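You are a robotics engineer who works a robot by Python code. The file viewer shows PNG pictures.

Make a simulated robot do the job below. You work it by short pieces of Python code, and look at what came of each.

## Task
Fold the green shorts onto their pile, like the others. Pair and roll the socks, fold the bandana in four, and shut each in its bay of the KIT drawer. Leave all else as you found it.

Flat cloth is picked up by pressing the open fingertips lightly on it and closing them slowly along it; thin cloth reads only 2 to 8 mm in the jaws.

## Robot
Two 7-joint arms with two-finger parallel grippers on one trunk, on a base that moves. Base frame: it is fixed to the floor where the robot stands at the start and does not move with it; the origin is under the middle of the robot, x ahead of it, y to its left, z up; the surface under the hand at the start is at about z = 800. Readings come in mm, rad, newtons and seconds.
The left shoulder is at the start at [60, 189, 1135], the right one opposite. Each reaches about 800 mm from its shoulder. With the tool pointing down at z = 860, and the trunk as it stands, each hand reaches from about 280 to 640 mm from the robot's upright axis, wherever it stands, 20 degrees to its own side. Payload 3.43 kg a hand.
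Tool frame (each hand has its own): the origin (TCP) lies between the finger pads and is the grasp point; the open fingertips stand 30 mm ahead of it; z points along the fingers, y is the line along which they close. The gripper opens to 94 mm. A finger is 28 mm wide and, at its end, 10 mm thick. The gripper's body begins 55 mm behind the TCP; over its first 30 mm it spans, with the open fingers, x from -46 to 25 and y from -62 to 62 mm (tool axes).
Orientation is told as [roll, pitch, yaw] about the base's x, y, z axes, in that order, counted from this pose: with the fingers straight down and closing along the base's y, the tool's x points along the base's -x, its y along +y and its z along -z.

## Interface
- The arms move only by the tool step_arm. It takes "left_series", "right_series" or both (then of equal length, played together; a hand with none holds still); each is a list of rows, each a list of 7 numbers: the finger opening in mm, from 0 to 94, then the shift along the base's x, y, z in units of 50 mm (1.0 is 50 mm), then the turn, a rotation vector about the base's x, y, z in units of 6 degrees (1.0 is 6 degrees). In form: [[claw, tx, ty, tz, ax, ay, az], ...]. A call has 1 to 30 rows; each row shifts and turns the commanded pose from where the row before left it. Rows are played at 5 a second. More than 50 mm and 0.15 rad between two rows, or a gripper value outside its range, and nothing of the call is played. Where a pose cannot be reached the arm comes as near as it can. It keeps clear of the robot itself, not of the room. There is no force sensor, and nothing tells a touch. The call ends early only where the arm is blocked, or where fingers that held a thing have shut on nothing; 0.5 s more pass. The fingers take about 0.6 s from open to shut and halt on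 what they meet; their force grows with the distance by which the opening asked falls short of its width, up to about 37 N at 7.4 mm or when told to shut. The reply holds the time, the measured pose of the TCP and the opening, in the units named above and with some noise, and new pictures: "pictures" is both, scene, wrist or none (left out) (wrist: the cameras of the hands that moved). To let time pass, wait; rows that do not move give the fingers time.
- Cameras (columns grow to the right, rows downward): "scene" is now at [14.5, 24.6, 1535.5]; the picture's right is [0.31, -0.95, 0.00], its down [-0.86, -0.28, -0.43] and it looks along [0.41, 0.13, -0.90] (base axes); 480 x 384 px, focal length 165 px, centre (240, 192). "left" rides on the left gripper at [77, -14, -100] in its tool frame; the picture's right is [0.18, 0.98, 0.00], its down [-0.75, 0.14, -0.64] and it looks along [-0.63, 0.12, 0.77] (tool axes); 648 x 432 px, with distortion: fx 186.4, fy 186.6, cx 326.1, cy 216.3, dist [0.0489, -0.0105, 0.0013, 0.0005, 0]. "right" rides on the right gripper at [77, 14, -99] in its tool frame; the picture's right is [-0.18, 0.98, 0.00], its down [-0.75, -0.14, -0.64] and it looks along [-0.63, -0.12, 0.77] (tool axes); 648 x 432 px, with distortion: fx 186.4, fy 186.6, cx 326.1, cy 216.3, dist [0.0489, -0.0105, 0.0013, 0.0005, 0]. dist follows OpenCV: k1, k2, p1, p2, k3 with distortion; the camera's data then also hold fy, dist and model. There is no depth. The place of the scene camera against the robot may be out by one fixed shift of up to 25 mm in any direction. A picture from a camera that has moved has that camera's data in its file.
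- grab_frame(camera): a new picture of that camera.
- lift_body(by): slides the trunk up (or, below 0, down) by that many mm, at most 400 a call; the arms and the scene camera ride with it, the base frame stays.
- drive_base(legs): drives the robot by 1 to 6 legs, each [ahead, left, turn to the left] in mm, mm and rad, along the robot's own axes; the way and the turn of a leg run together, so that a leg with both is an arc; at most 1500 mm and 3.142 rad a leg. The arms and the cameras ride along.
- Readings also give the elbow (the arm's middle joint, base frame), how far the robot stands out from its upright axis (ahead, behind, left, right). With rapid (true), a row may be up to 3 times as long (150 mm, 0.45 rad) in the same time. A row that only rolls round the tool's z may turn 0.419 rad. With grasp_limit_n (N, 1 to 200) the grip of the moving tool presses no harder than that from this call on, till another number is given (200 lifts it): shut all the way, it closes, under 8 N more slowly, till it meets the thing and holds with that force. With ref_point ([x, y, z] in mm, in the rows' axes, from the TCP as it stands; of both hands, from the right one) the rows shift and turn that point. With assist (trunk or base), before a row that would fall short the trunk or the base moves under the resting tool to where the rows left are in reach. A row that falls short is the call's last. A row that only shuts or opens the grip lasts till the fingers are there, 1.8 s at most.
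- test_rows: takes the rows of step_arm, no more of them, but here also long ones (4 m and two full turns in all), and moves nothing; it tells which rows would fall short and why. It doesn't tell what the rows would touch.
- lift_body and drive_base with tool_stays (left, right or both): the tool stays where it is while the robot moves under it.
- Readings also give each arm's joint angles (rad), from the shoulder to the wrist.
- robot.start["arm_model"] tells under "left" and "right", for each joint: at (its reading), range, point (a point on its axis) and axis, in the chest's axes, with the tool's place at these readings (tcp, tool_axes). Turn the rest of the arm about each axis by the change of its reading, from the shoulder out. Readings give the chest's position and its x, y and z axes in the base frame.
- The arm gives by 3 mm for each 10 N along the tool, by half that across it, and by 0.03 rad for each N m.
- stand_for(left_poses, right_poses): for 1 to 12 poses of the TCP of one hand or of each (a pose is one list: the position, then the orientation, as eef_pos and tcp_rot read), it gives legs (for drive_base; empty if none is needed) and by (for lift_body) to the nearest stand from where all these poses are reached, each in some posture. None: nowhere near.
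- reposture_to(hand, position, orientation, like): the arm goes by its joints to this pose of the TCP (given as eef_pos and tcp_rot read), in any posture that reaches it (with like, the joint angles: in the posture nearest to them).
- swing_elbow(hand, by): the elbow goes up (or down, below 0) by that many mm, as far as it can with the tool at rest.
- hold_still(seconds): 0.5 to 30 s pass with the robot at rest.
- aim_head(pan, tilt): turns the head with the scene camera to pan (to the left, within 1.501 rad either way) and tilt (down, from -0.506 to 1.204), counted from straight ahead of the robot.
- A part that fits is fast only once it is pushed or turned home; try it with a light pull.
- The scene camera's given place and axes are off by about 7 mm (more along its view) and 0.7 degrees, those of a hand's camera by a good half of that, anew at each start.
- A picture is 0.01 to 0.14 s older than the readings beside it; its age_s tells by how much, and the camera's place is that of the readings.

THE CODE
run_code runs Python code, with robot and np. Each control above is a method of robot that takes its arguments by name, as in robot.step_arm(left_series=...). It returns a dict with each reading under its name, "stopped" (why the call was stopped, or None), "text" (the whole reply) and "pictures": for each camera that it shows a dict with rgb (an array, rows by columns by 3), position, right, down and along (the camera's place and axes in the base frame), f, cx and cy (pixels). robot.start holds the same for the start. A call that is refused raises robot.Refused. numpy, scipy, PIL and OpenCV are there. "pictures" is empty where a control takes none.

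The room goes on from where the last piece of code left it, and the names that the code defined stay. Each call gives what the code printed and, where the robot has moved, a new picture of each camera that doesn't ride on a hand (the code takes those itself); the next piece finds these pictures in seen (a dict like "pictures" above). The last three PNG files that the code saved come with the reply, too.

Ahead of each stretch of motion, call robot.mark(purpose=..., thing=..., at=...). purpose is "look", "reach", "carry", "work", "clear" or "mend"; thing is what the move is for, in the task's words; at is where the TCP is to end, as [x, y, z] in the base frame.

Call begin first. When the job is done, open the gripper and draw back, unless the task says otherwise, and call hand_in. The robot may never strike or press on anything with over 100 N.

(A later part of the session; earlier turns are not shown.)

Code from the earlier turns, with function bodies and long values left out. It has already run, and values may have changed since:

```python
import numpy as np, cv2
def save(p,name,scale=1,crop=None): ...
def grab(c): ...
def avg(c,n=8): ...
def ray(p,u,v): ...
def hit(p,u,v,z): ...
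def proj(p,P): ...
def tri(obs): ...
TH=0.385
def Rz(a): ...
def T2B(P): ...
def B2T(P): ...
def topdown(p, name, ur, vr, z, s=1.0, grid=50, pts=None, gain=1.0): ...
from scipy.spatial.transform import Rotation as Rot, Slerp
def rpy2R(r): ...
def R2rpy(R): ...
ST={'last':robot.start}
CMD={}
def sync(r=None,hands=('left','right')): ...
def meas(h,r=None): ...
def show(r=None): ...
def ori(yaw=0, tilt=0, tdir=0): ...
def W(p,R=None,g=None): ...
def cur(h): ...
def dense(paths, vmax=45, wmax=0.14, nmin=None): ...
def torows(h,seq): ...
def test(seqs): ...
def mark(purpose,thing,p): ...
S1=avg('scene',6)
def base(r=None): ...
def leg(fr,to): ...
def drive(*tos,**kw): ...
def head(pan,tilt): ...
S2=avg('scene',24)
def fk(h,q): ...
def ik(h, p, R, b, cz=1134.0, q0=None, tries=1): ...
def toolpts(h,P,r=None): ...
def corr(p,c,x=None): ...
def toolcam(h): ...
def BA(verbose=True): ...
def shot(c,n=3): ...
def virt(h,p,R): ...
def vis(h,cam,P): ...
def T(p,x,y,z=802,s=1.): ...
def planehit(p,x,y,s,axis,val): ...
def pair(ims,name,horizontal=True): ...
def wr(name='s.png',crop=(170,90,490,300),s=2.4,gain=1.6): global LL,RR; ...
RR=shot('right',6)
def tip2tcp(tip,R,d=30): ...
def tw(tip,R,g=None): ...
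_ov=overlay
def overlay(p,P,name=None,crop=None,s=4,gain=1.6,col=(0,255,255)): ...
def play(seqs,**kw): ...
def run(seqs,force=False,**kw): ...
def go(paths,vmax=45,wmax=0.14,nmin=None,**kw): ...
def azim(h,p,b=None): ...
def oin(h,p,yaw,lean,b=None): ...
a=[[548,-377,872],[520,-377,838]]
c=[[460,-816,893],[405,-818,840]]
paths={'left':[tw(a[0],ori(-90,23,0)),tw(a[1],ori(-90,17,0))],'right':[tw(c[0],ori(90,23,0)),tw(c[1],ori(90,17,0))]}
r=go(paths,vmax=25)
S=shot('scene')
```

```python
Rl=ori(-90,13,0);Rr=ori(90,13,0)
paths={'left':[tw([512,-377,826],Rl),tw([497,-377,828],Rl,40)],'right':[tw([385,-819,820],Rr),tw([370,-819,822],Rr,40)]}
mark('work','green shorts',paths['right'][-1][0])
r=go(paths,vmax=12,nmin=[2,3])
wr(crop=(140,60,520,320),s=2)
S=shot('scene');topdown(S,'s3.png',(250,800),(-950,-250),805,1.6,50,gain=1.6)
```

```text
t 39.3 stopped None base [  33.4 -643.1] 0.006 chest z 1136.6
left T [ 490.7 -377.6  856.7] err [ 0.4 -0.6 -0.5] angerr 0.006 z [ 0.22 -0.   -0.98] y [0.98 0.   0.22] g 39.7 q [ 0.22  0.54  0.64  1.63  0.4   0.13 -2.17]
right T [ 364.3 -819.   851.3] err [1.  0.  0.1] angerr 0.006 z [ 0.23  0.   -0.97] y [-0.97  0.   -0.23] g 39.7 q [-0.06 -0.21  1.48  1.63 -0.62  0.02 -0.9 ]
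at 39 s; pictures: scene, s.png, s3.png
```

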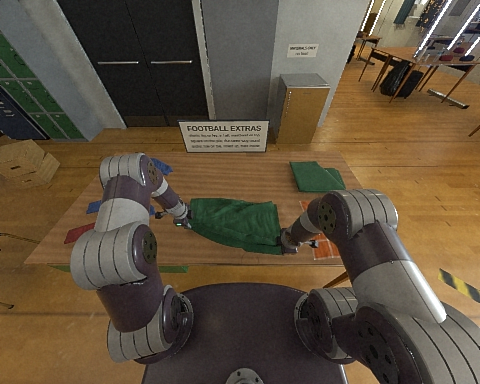

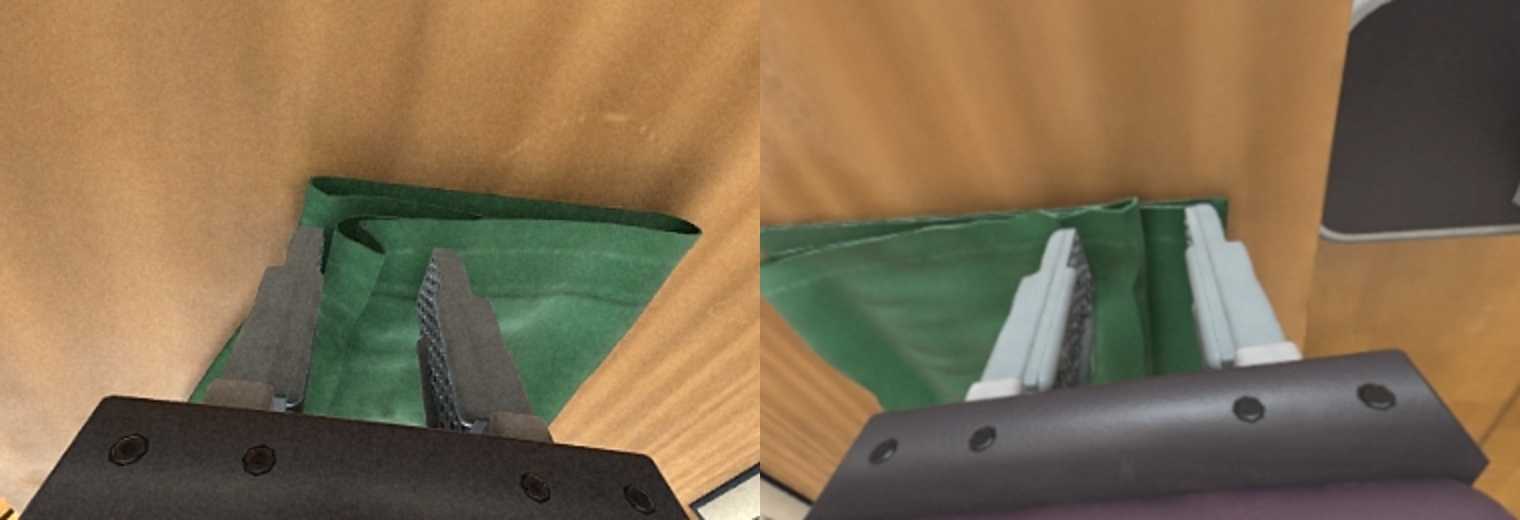

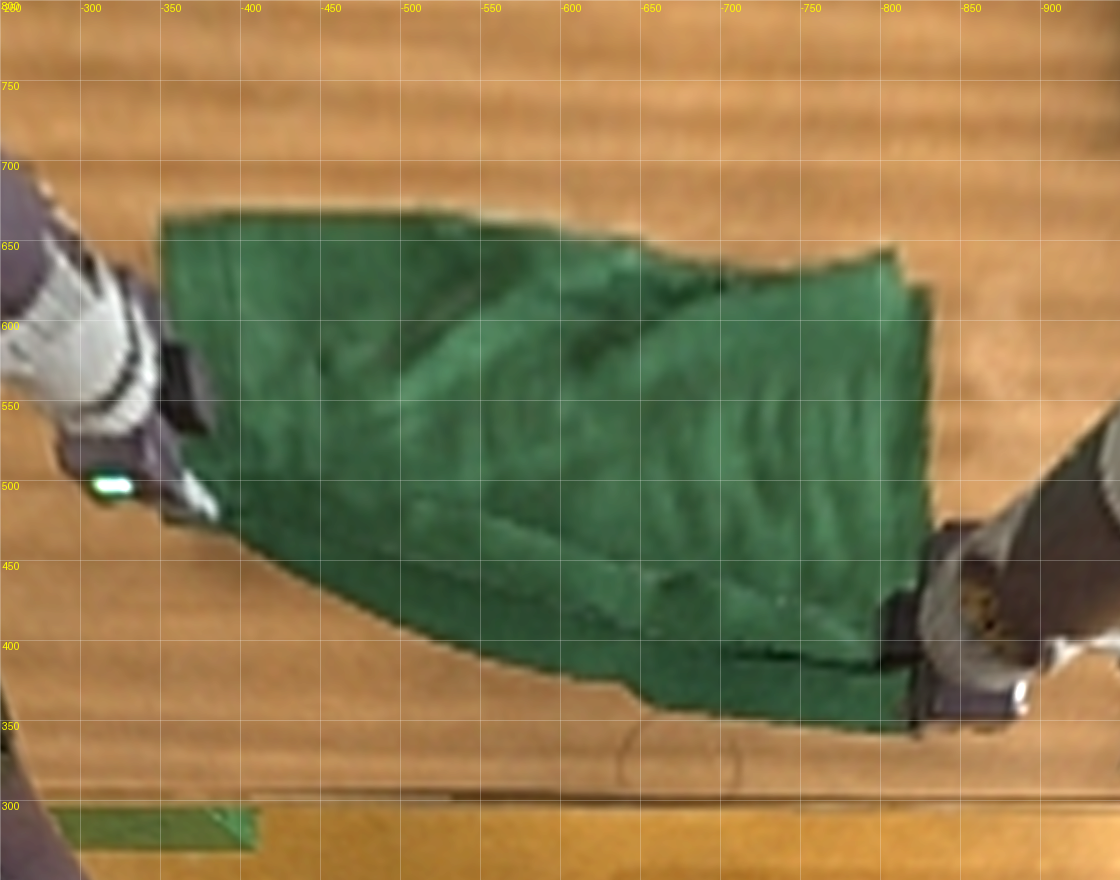

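```python
Rl=ori(-90,3,0);Rr=ori(90,5,0)
paths={'left':[tw([494,-377,819],Rl,40),tw([440,-377,819],Rl,40)],'right':[tw([372,-819,850],Rr,50),tw([400,-790,900],ori(80,5,0),60)]}
mark('work','green shorts',paths['left'][-1][0])
r=go(paths,vmax=30,nmin=[2,5])
wr(crop=(140,60,520,320),s=2)
S=shot('scene');topdown(S,'s3.png',(250,800),(-950,-250),805,1.6,50,gain=1.6)
```

```text
t 41.6 stopped None base [  33.4 -643.1] 0.006 chest z 1136.6
left T [ 438.7 -377.   848.4] err [ 0.3  0.  -0.6] angerr 0.005 z [ 0.05 -0.   -1.  ] y [1.   0.   0.05] g 39.7 q [ 0.23  0.61  0.48  1.81  0.07  0.19 -1.87]
right T [ 397.7 -789.5  930.3] err [0.3 0.5 0.4] angerr 0.009 z [ 0.09  0.01 -1.  ] y [-0.98  0.17 -0.09] g 60.5 q [-0.14  0.62 -0.15  2.44 -0.04  0.13 -1.22]
at 42 s; pictures: scene, s.png, s3.png
```

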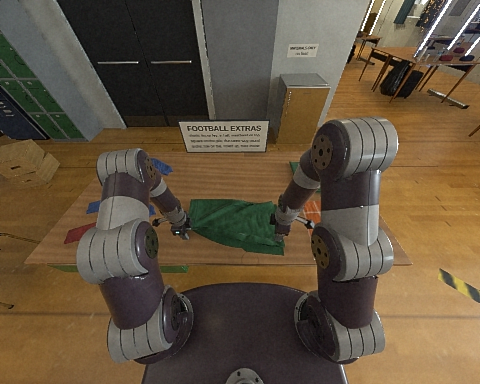

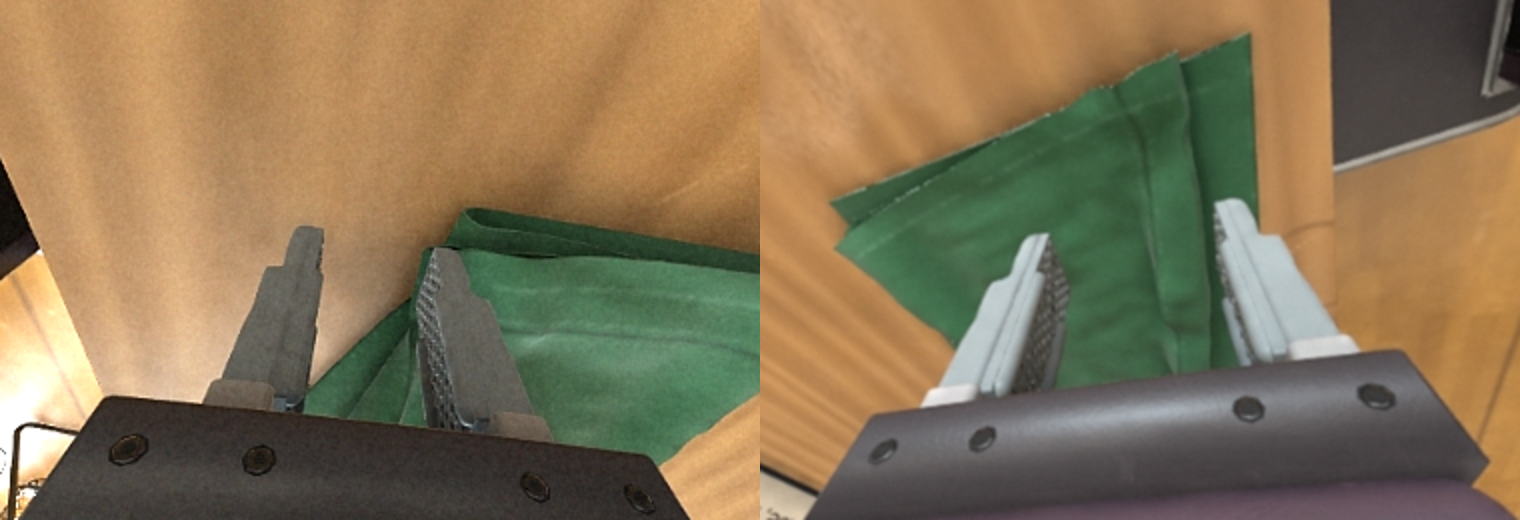

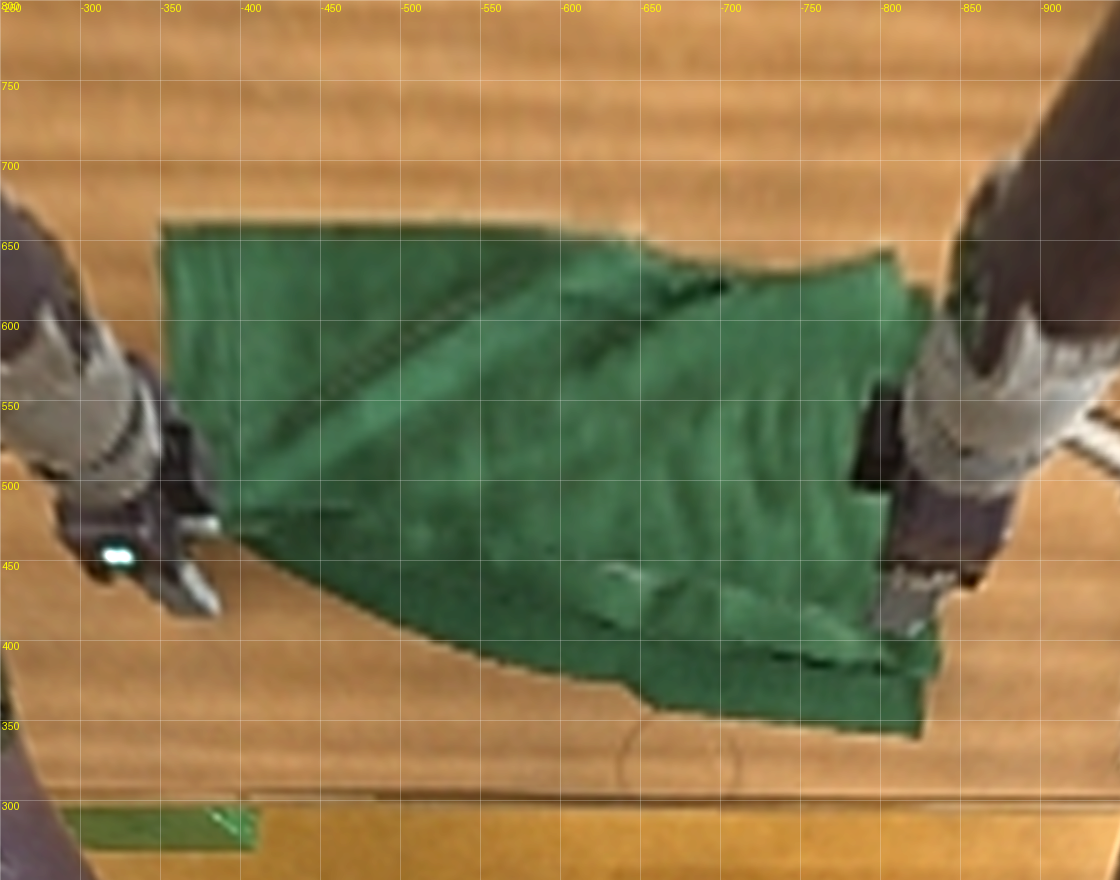

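```python
mark('clear','green shorts',[450,-340,930])
r=go({'left':[W([438,-377,875],ori(-90),45),W([450,-340,930],ori(-100),60)]},vmax=35)
LL=shot('left');S6=shot('scene',10)
topdown(S6,'s3.png',(250,1100),(-1400,-250),805,1.3,50,gain=1.6)
topdown(LL,'l.png',(350,750),(-650,-300),810,2.5,20,gain=1.6)
S1c=corr(S1,'scene');S2c=corr(S2,'scene')
def zoomat(p,P,half=30,s=10,gain=1.8):
    c=proj(p,T2B(P));x0=int(c[0]-half);y0=int(c[1]-half*0.7);print('origin',x0,y0,'scale',s)
    return overlay(p,None,None,(x0,y0,x0+2*half,y0+int(1.4*half)),s,gain)
pair([zoomat(p,[850,-1130,830],40,7) for p in (S1c,S2c,S6)],'s.png')
```

```text
t 42.7 stopped None base [  33.4 -643.1] 0.006 chest z 1136.6
left T [ 450.3 -340.   929.7] err [ 0.3  0.  -0.3] angerr 0.007 z [ 0. -0. -1.] y [ 0.99 -0.17  0.  ] g 59.7 q [ 0.31  0.49  0.35  1.8   0.01  0.5  -2.06]
right T [ 398.  -789.6  930.1] err [0.6 0.4 0.2] angerr 0.009 z [ 0.09  0.01 -1.  ] y [-0.98  0.17 -0.09] g 60.5 q [-0.14  0.62 -0.15  2.44 -0.04  0.13 -1.22]
origin 379 74 scale 7
origin 282 154 scale 7
origin 278 144 scale 7
at 43 s; pictures: scene, s3.png, l.png, s.png
```

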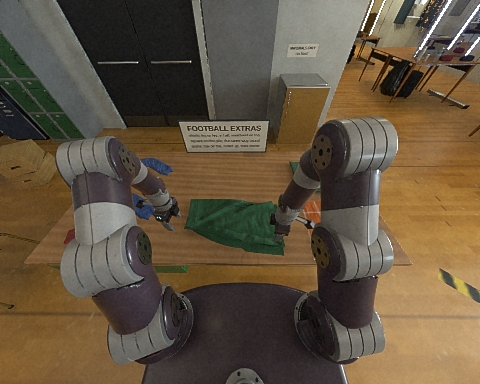

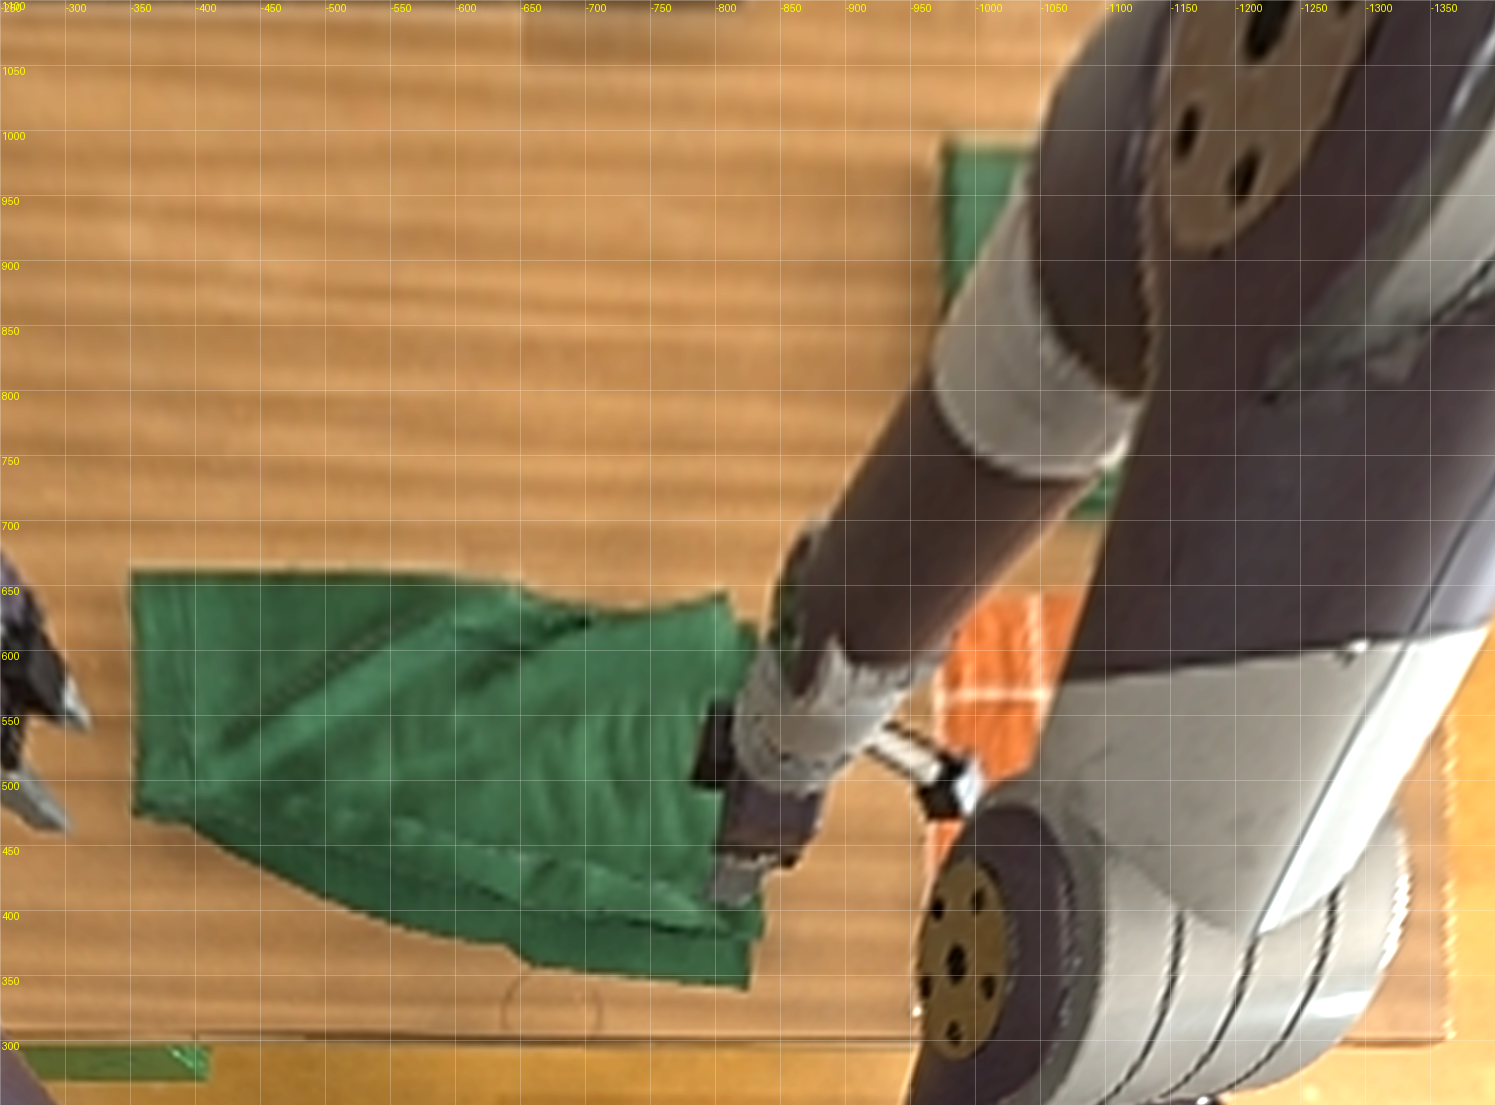

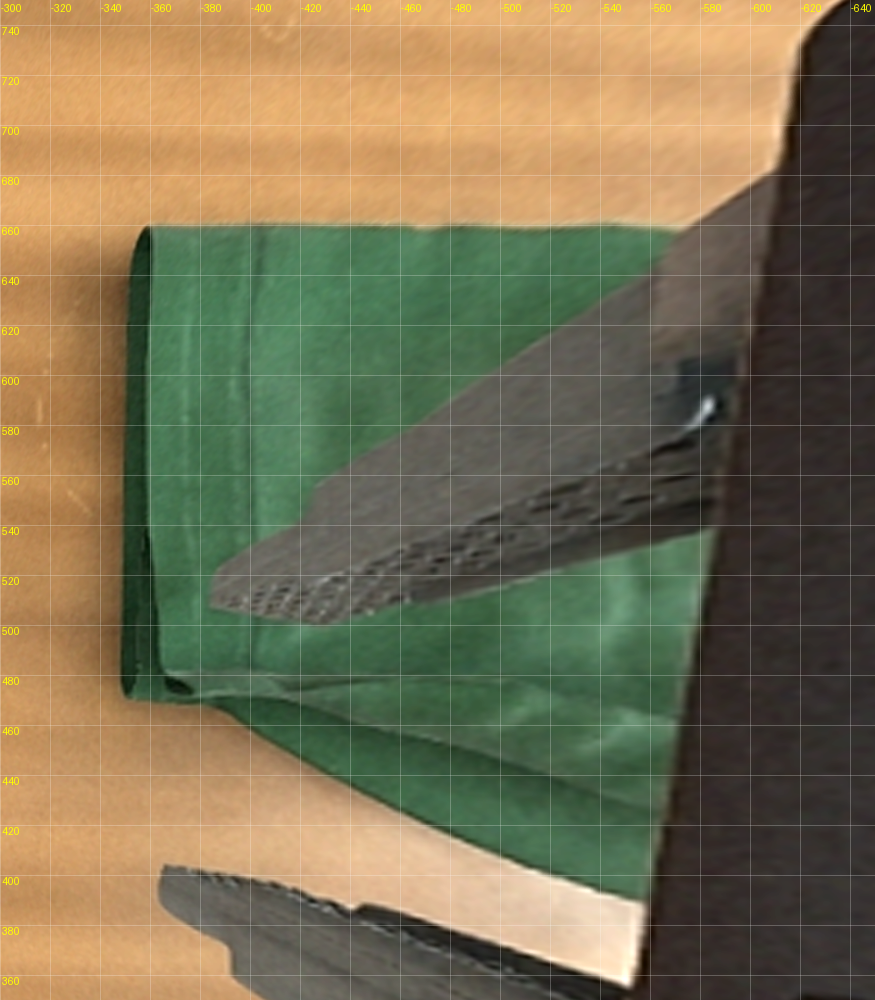

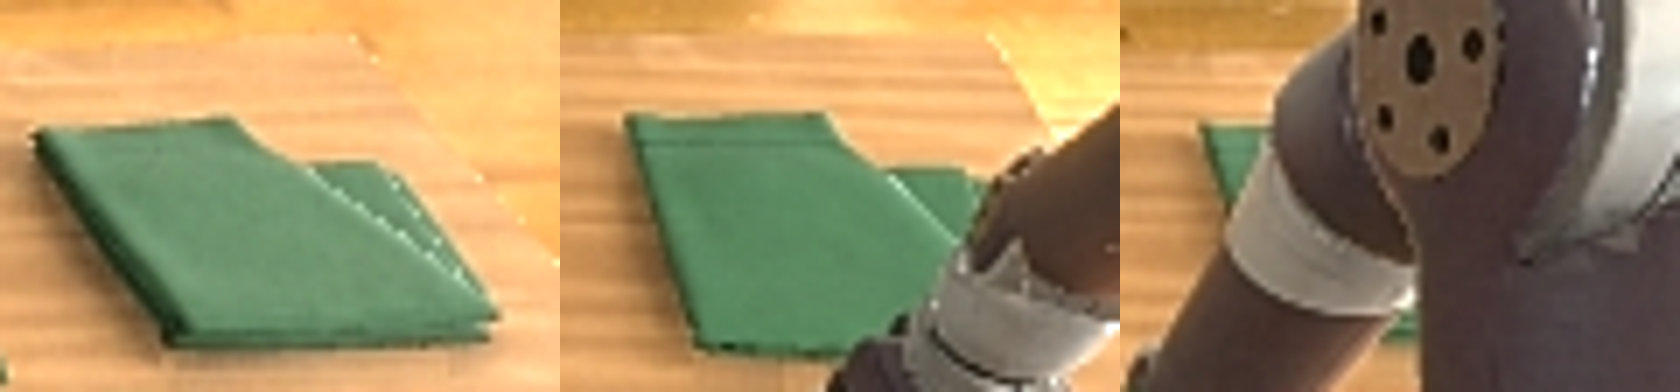

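```python
def fw(pt,R,g,side):
    # waypoint that puts the inner tip edge of one finger (side=+1/-1 along tool y) at pt
    return W(np.array(pt,float)-R@np.array([0,side*g/2,30.]),R,g)
Rl=ori(-90,-6,0);Rr=ori(90,-6,0)
print(Rl[:,1],Rr[:,1])
paths={'left':[fw([490,-480,860],Rl,70,1),fw([494,-520,825],Rl,70,1),fw([494,-520,810],Rl,70,1)],'right':[fw([434,-772,850],Rr,70,-1),fw([434,-770,820],Rr,70,-1),fw([434,-770,804],Rr,70,-1)]}
mark('mend','green shorts',paths['right'][-1][0])
r=go(paths,vmax=[40,30,8])
wr(crop=(140,60,520,320),s=2)
```

```text
[ 9.94521895e-01  6.12323400e-17 -1.04528463e-01] [-9.94521895e-01  6.12323400e-17  1.04528463e-01]
t 44.8 stopped None base [  33.4 -643.1] 0.006 chest z 1136.5
left T [ 461.6 -520.3  843.3] err [-0.8 -0.3 -0.2] angerr 0.003 z [-0.1  -0.   -0.99] y [ 0.99  0.   -0.1 ] g 70.7 q [-0.17  0.74  0.4   1.63  0.04  0.47 -1.44]
right T [ 402.9 -770.5  837.8] err [ 0.6 -0.5  0.3] angerr 0.005 z [-0.1   0.01 -0.99] y [-0.99  0.    0.1 ] g 70.5 q [-0.18  0.95 -0.09  2.17  0.11  0.22 -1.5 ]
at 45 s; pictures: scene, s.png
```

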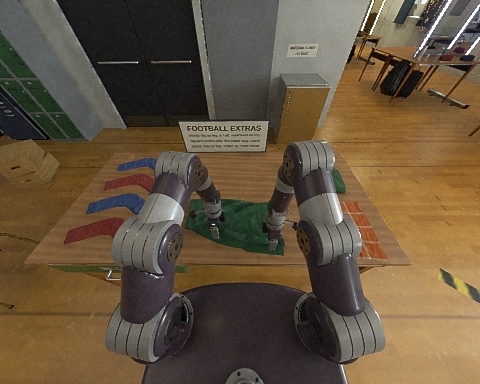

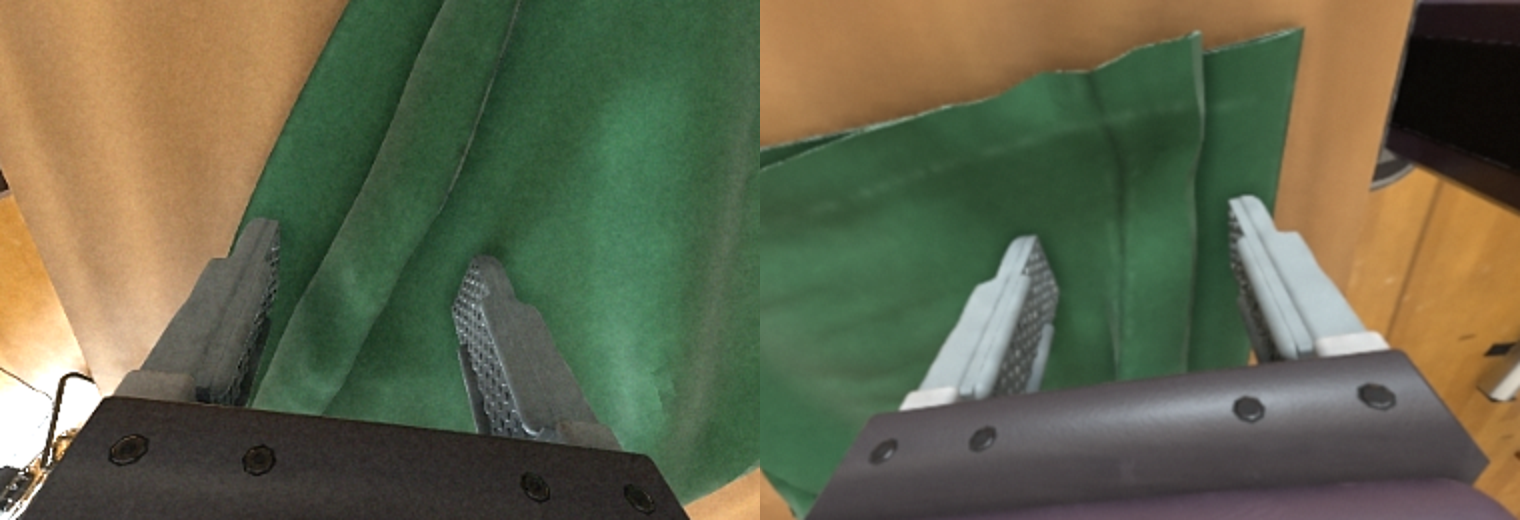

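```python
Rl=ori(-90,-8,0);Rr=ori(90,-10,0)
paths={'left':[fw([470,-520,809],Rl,70,1),fw([445,-520,810],Rl,70,1)],'right':[fw([420,-770,801],Rr,70,-1),fw([398,-770,801],Rr,70,-1)]}
mark('mend','green shorts',paths['right'][-1][0])
r=go(paths,vmax=10)
wr(crop=(140,30,520,320),s=2)
```

```text
t 46.3 stopped None base [  33.4 -643.1] 0.006 chest z 1136.5
left T [ 414.2 -520.3  844.3] err [-0.3 -0.3 -0.3] angerr 0.003 z [-0.14 -0.   -0.99] y [ 0.99  0.   -0.14] g 70.7 q [-0.18  0.65  0.47  1.77  0.07  0.39 -1.45]
right T [ 369.7 -770.7  837.6] err [ 1.  -0.7  1. ] angerr 0.013 z [-0.16  0.   -0.99] y [-0.99  0.    0.16] g 70.7 q [-0.19  0.92 -0.05  2.23  0.17  0.21 -1.55]
at 46 s; pictures: scene, s.png
```

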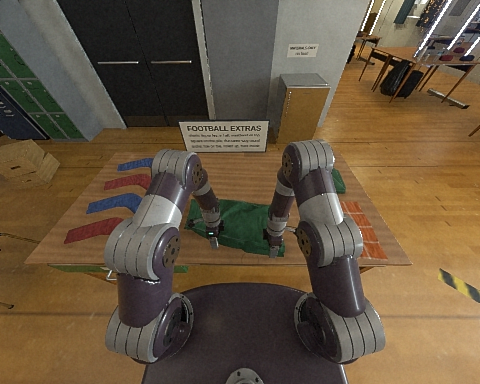

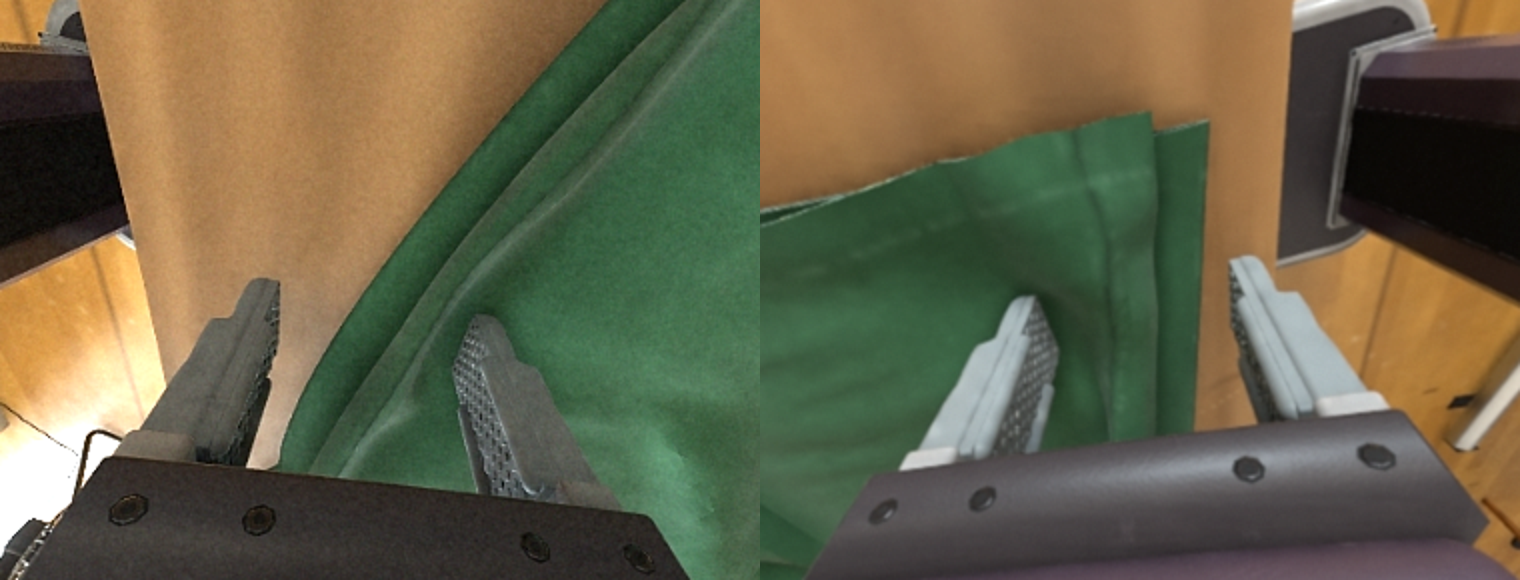

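```python
Rl=ori(-90,-8,0);Rr=ori(90,-13,0)
paths={'left':[fw([420,-520,809.5],Rl,70,1)],'right':[fw([366,-770,801],Rr,70,-1)]}
r=go(paths,vmax=10)
wr(crop=(140,30,520,320),s=2)
S=shot('scene');topdown(S,'s3.png',(250,800),(-950,-250),805,1.6,50,gain=1.6)
```

```text
t 47.6 stopped None base [  33.4 -643.1] 0.006 chest z 1136.5
left T [ 389.5 -520.9  843.8] err [-0.  -0.9 -0.3] angerr 0.003 z [-0.14 -0.   -0.99] y [ 0.99  0.   -0.14] g 70.7 q [-0.2   0.6   0.51  1.84  0.09  0.32 -1.46]
right T [ 339.3 -770.   840.2] err [0.6 0.  2.1] angerr 0.01 z [-0.22  0.   -0.98] y [-0.98 -0.    0.22] g 70.7 q [-0.21  0.89 -0.02  2.28  0.24  0.2  -1.61]
at 48 s; pictures: scene, s.png, s3.png
```

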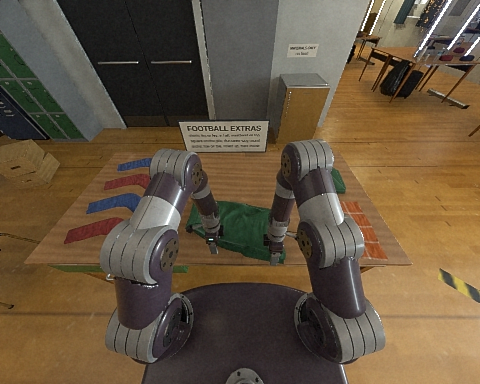

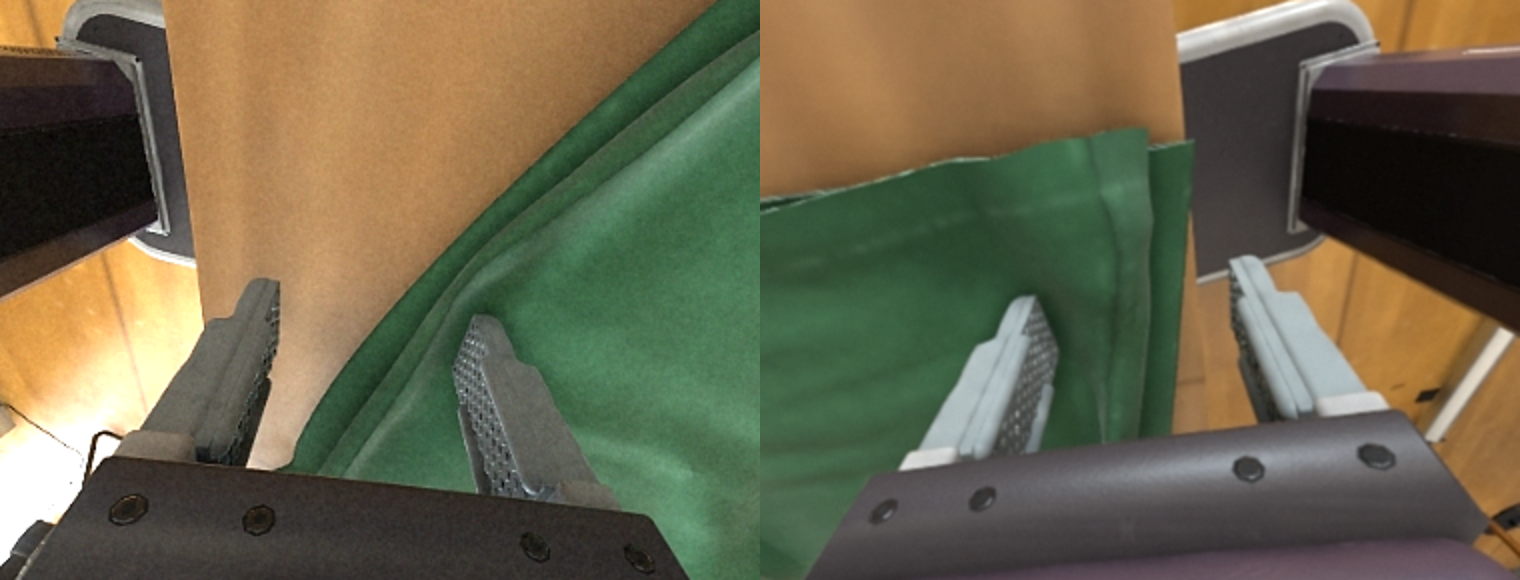

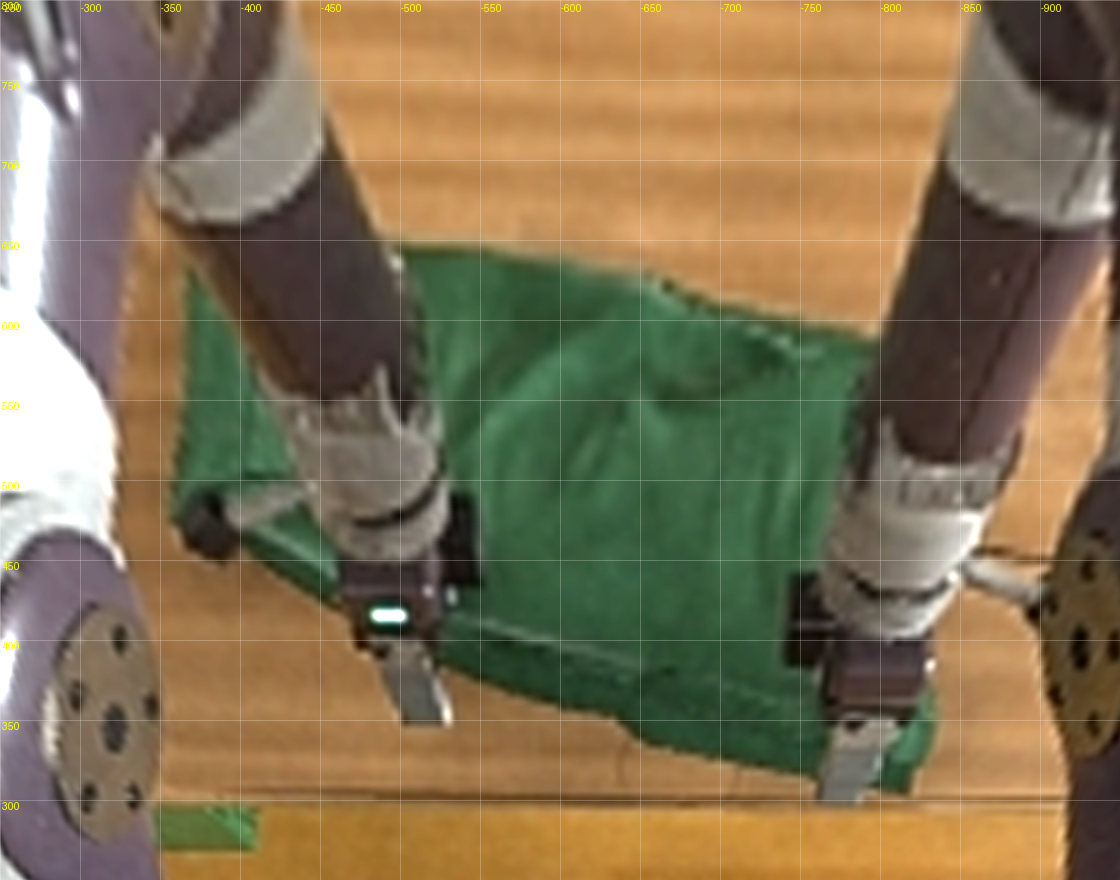

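```python
mark('clear','green shorts',[420,-760,940])
r=go({'left':[W([392,-520,880],ori(-90,-6,0)),W([440,-470,940],ori(-110),66)],'right':[W([342,-770,878],ori(90,-10,0)),W([420,-760,940],ori(70),66)]},vmax=35)
wr(crop=(0,0,648,340),s=1.2)
S=shot('scene',8);topdown(S,'s3.png',(250,800),(-950,-250),805,1.6,50,gain=1.6)
pair([topdown(LL,None,(280,700),(-700,-320),808,2,20,gain=1.8),topdown(RR,None,(280,700),(-900,-520),808,2,20,gain=1.8)],'l.png')
```

```text
t 49.7 stopped None base [  33.4 -643.1] 0.006 chest z 1136.4
left T [ 440.7 -470.   939.5] err [ 0.7 -0.  -0.5] angerr 0.009 z [ 0.  0. -1.] y [ 0.94 -0.33  0.  ] g 67.8 q [-0.04  0.39  0.4   1.89  0.    0.46 -1.87]
right T [ 419.4 -760.   939.9] err [-0.6 -0.  -0.1] angerr 0.004 z [ 0.  0. -1.] y [-0.94  0.34 -0.  ] g 67.5 q [-0.22  0.65 -0.14  2.26  0.    0.37 -1.01]
at 50 s; pictures: scene, s.png, s3.png, l.png
```

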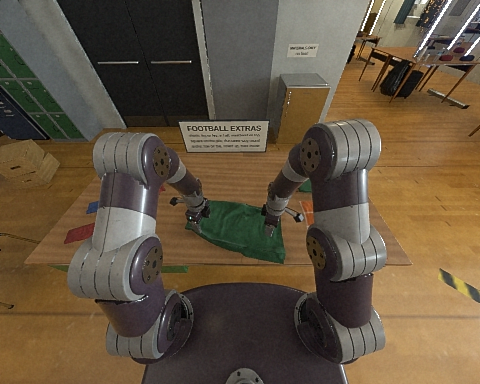

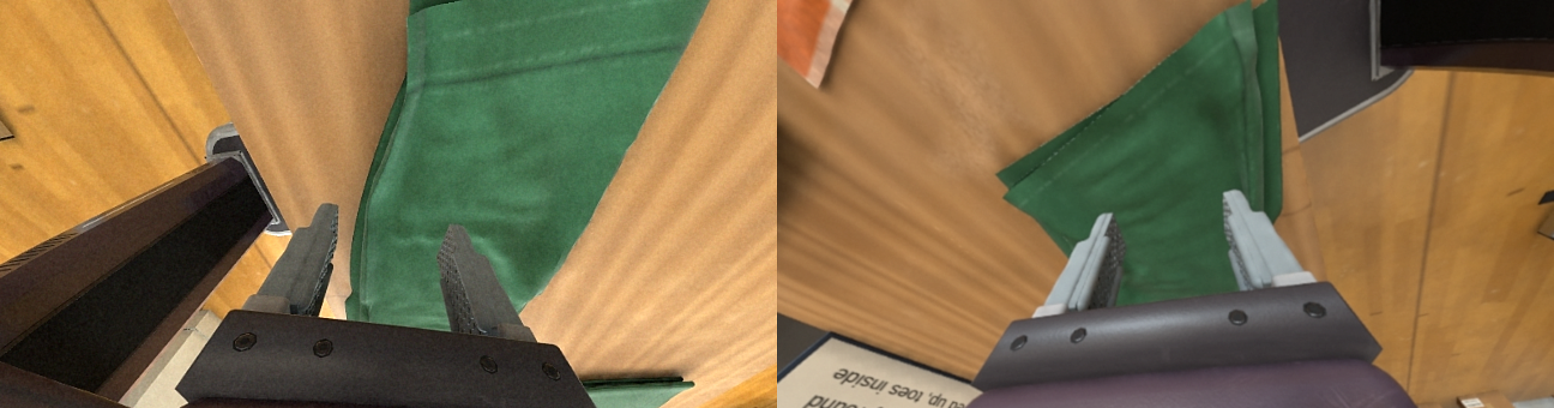

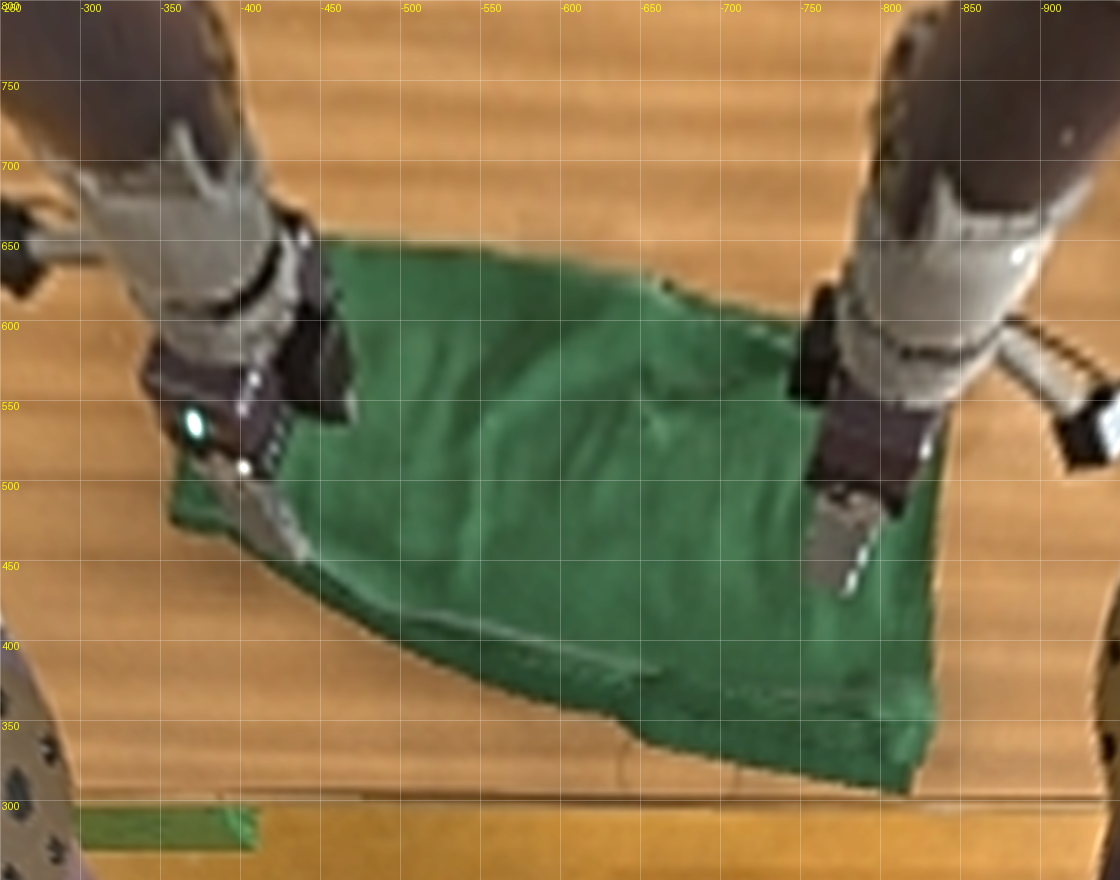

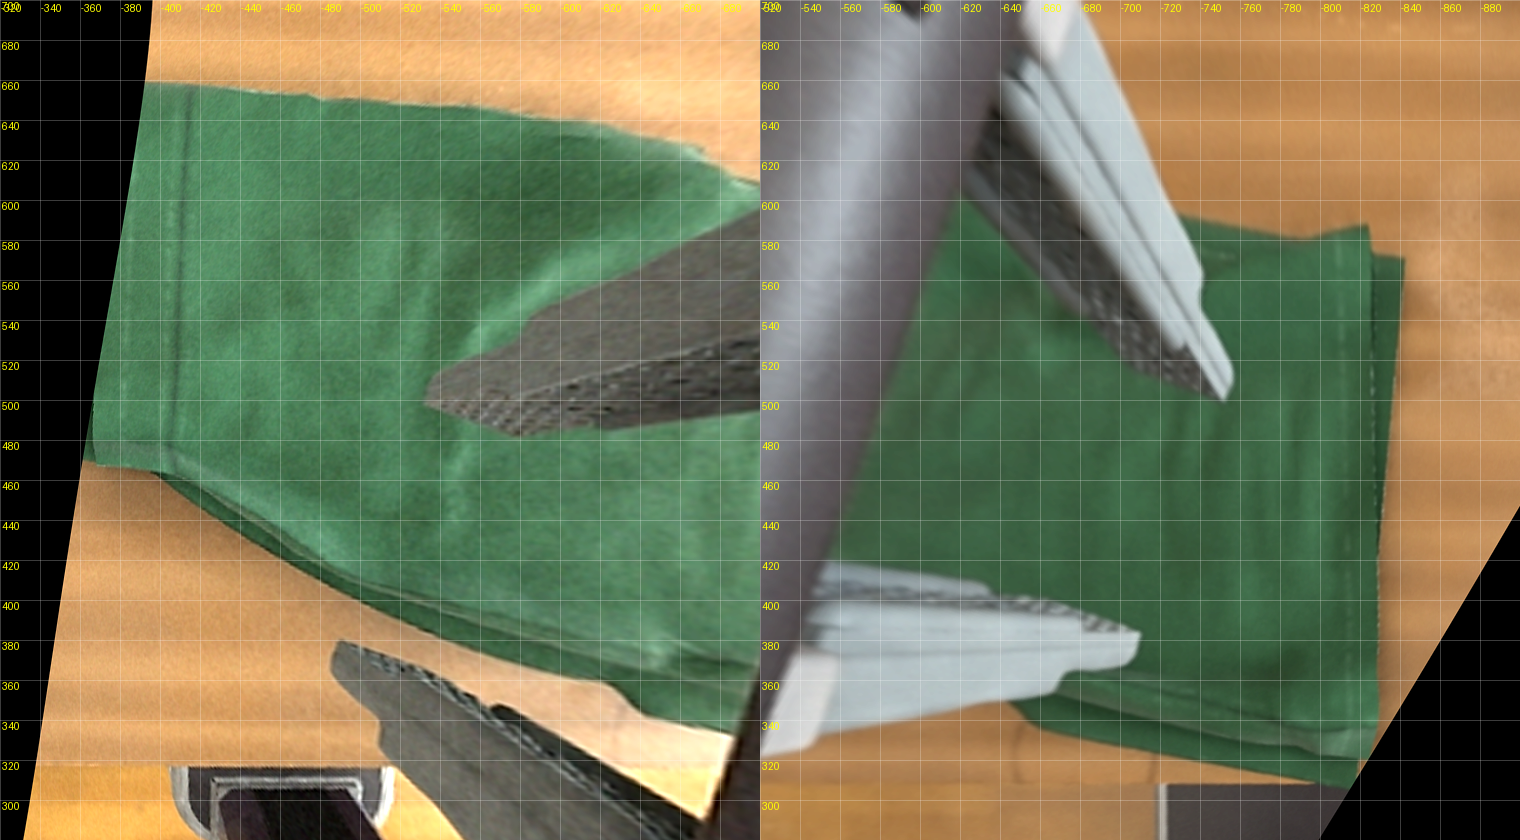

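```python
o1=lambda x,y:(S1c,379+x/7,74+y/7);o2=lambda x,y:(S2c,282+x/7,154+y/7)
for n,a,b_ in [('wl',(33,130),(66,113)),('wr',(230,118),(266,113)),('nl',(185,330),(142,340)),('hem',(377,162),(403,168)),('x',(310,164),(328,169))]:
    X,e=tri([o1(*a),o2(*b_)]);print(n,B2T(X).round(),e)
for z in (800,820,830):print(z,'nr',T(*o1(499,317),z),'nr low',T(*o1(490,338),z),'nl low',T(*o1(170,347),z))
# base outline from the right camera
print(planehit(RR,*(np.array([1297-777,138])/1.2),1,2,250),base())
def armpts(h,p,R,b,q0=None,cz=1135):
    e,q=ik(h,p,R,b,cz,q0,tries=3);P,Q,pts=fk(h,q);return e,q,np.vstack([pts[1:],P])
def gap(A,B):
    f=lambda P:np.vstack([np.linspace(P[i],P[i+1],8) for i in range(len(P)-1)])
    a,b=f(A),f(B);return np.linalg.norm(a[:,None]-b[None],axis=-1).min()
for hd in (-0.6,-0.8,-1.0):
  for rel in [(380,60),(400,100)]:
    c=np.array([565,-388.]);bb=(*(c-Rz(hd)[:2,:2]@rel),hd);out=[]
    for dv,z in ((0,838),(-240,1040)):
        el,ql,A=armpts('left',[638,-390+dv,z],ori(-184),bb);er,qr,B=armpts('right',[492,-383+dv,z],ori(-4),bb)
        out.append((round(el,1),round(er,1),round(gap(A,B)),ql[4:].round(2).tolist(),qr[4:].round(2).tolist()))
    print(hd,rel,np.round(bb),out)
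```

```text
wl [ 976. -974.  817.] [array([ 0. , -0.3]), array([0. , 0.3])]
wr [  974. -1158.   818.] [array([ 0. , -0.3]), array([0. , 0.3])]
nl [ 713. -980.  819.] [array([0. , 0.2]), array([-0.1, -0.2])]
hem [  904. -1257.   817.] [array([ 0. , -0.1]), array([0. , 0.1])]
x [  899. -1187.   822.] [array([0., 0.]), array([-0., -0.])]
800 nr [  725.6 -1276.9   800. ] nr low [  703.  -1254.8   800. ] nl low [ 716.4 -986.   800. ]
820 nr [  705.9 -1240.8   820. ] nr low [  683.9 -1219.3   820. ] nl low [ 696.9 -958.   820. ]
830 nr [  696.  -1222.8   830. ] nr low [  674.4 -1201.5   830. ] nl low [ 687.2 -944.   830. ]
[ 132.66966106 -476.36130918  250.        ] (np.float64(33.41381661127586), np.float64(-643.1267502284974), 0.006000000000000005)
-0.6 (380, 60) [ 217. -223.   -1.] [(np.float64(0.0), np.float64(0.0), 123, [0.0, 0.36, -2.39], [0.0, 0.11, 0.15]), (np.float64(46.9), np.float64(0.0), 128, [0.0, 0.94, -2.11], [-0.0, 0.82, -0.49])]
-0.6 (400, 100) [ 178. -245.   -1.] [(np.float64(0.0), np.float64(0.0), 133, [0.0, 0.39, -2.5], [0.0, 0.25, 0.2]), (np.float64(46.9), np.float64(0.0), 122, [0.0, 0.94, -2.18], [-0.0, 0.86, -0.4])]
-0.8 (380, 60) [ 257. -157.   -1.] [(np.float64(0.0), np.float64(0.0), 137, [0.0, 0.32, -2.21], [0.0, 0.11, -0.09]), (np.float64(49.1), np.float64(0.0), 135, [0.0, 0.94, -1.99], [-0.0, 0.92, -0.65])]
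-0.8 (400, 100) [ 215. -171.   -1.] [(np.float64(0.0), np.float64(0.0), 142, [0.0, 0.36, -2.32], [0.0, 0.24, -0.03]), (np.float64(50.5), np.float64(4.3), 133, [0.0, 0.94, -2.07], [-0.0, 0.94, -0.57])]
-1.0 (380, 60) [ 309. -101.   -1.] [(np.float64(0.0), np.float64(0.0), 145, [0.0, 0.29, -2.03], [0.0, 0.12, -0.33]), (np.float64(49.1), np.float64(10.0), 143, [0.0, 0.94, -1.88], [-0.0, 0.94, -0.8])]
-1.0 (400, 100) [ 265. -105.   -1.] [(np.float64(0.0), np.float64(0.0), 144, [0.0, 0.33, -2.14], [0.0, 0.25, -0.27]), (np.float64(52.0), np.float64(18.4), 144, [0.0, 0.94, -1.95], [-0.0, 0.94, -0.73])]
at 50 s; pictures: none, as the robot has not moved
```

```python
mark('reach','green shorts',[492,-385,880])
r=drive((205,-170,-0.75))
AX=-4.0  # the shorts' axis is turned by this many degrees
Rl=ori(-180+AX,7,-90+AX);Rr=ori(AX,7,-90+AX)
paths={'left':[W([636,-385,890],Rl,66)],'right':[W([494,-376,890],Rr,66)]}
r=go(paths)
wr(crop=(0,0,648,340),s=1.2)
pair([topdown(LL,None,(420,720),(-520,-280),808,2.6,20,gain=1.8),topdown(RR,None,(420,720),(-520,-280),808,2.6,20,gain=1.8)],'l.png')
```

```text
t 52.9 stopped None base [ 216.7 -172.7] -0.789 chest z 1136.6
left T [ 624.5 -345.3  939.7] err [0. 0. 0.] angerr 0.0 z [ 0.  0. -1.] y [ 0.43 -0.9   0.  ] g 67.8 q [-0.04  0.39  0.4   1.89  0.    0.46 -1.87]
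right T [ 403.1 -534.6  939.5] err [0. 0. 0.] angerr 0.0 z [ 0. -0. -1.] y [-0.42  0.91 -0.  ] g 67.5 q [-0.22  0.65 -0.14  2.26  0.    0.37 -1.01]
t 55.0 stopped None base [ 216.7 -172.6] -0.789 chest z 1136.5
left T [ 637.2 -383.9  890.1] err [1.2 1.1 0.1] angerr 0.005 z [-0.01 -0.12 -0.99] y [-0.07 -0.99  0.12] g 67.8 q [-0.04  0.52  0.48  1.74  0.27  0.32 -2.62]
right T [ 495.2 -375.3  890.5] err [1.2 0.7 0.5] angerr 0.004 z [-0.01 -0.12 -0.99] y [ 0.07  0.99 -0.12] g 67.5 q [-0.79  0.82 -0.07  2.04 -0.35  0.38  0.4 ]
at 55 s; pictures: scene, s.png, l.png
```

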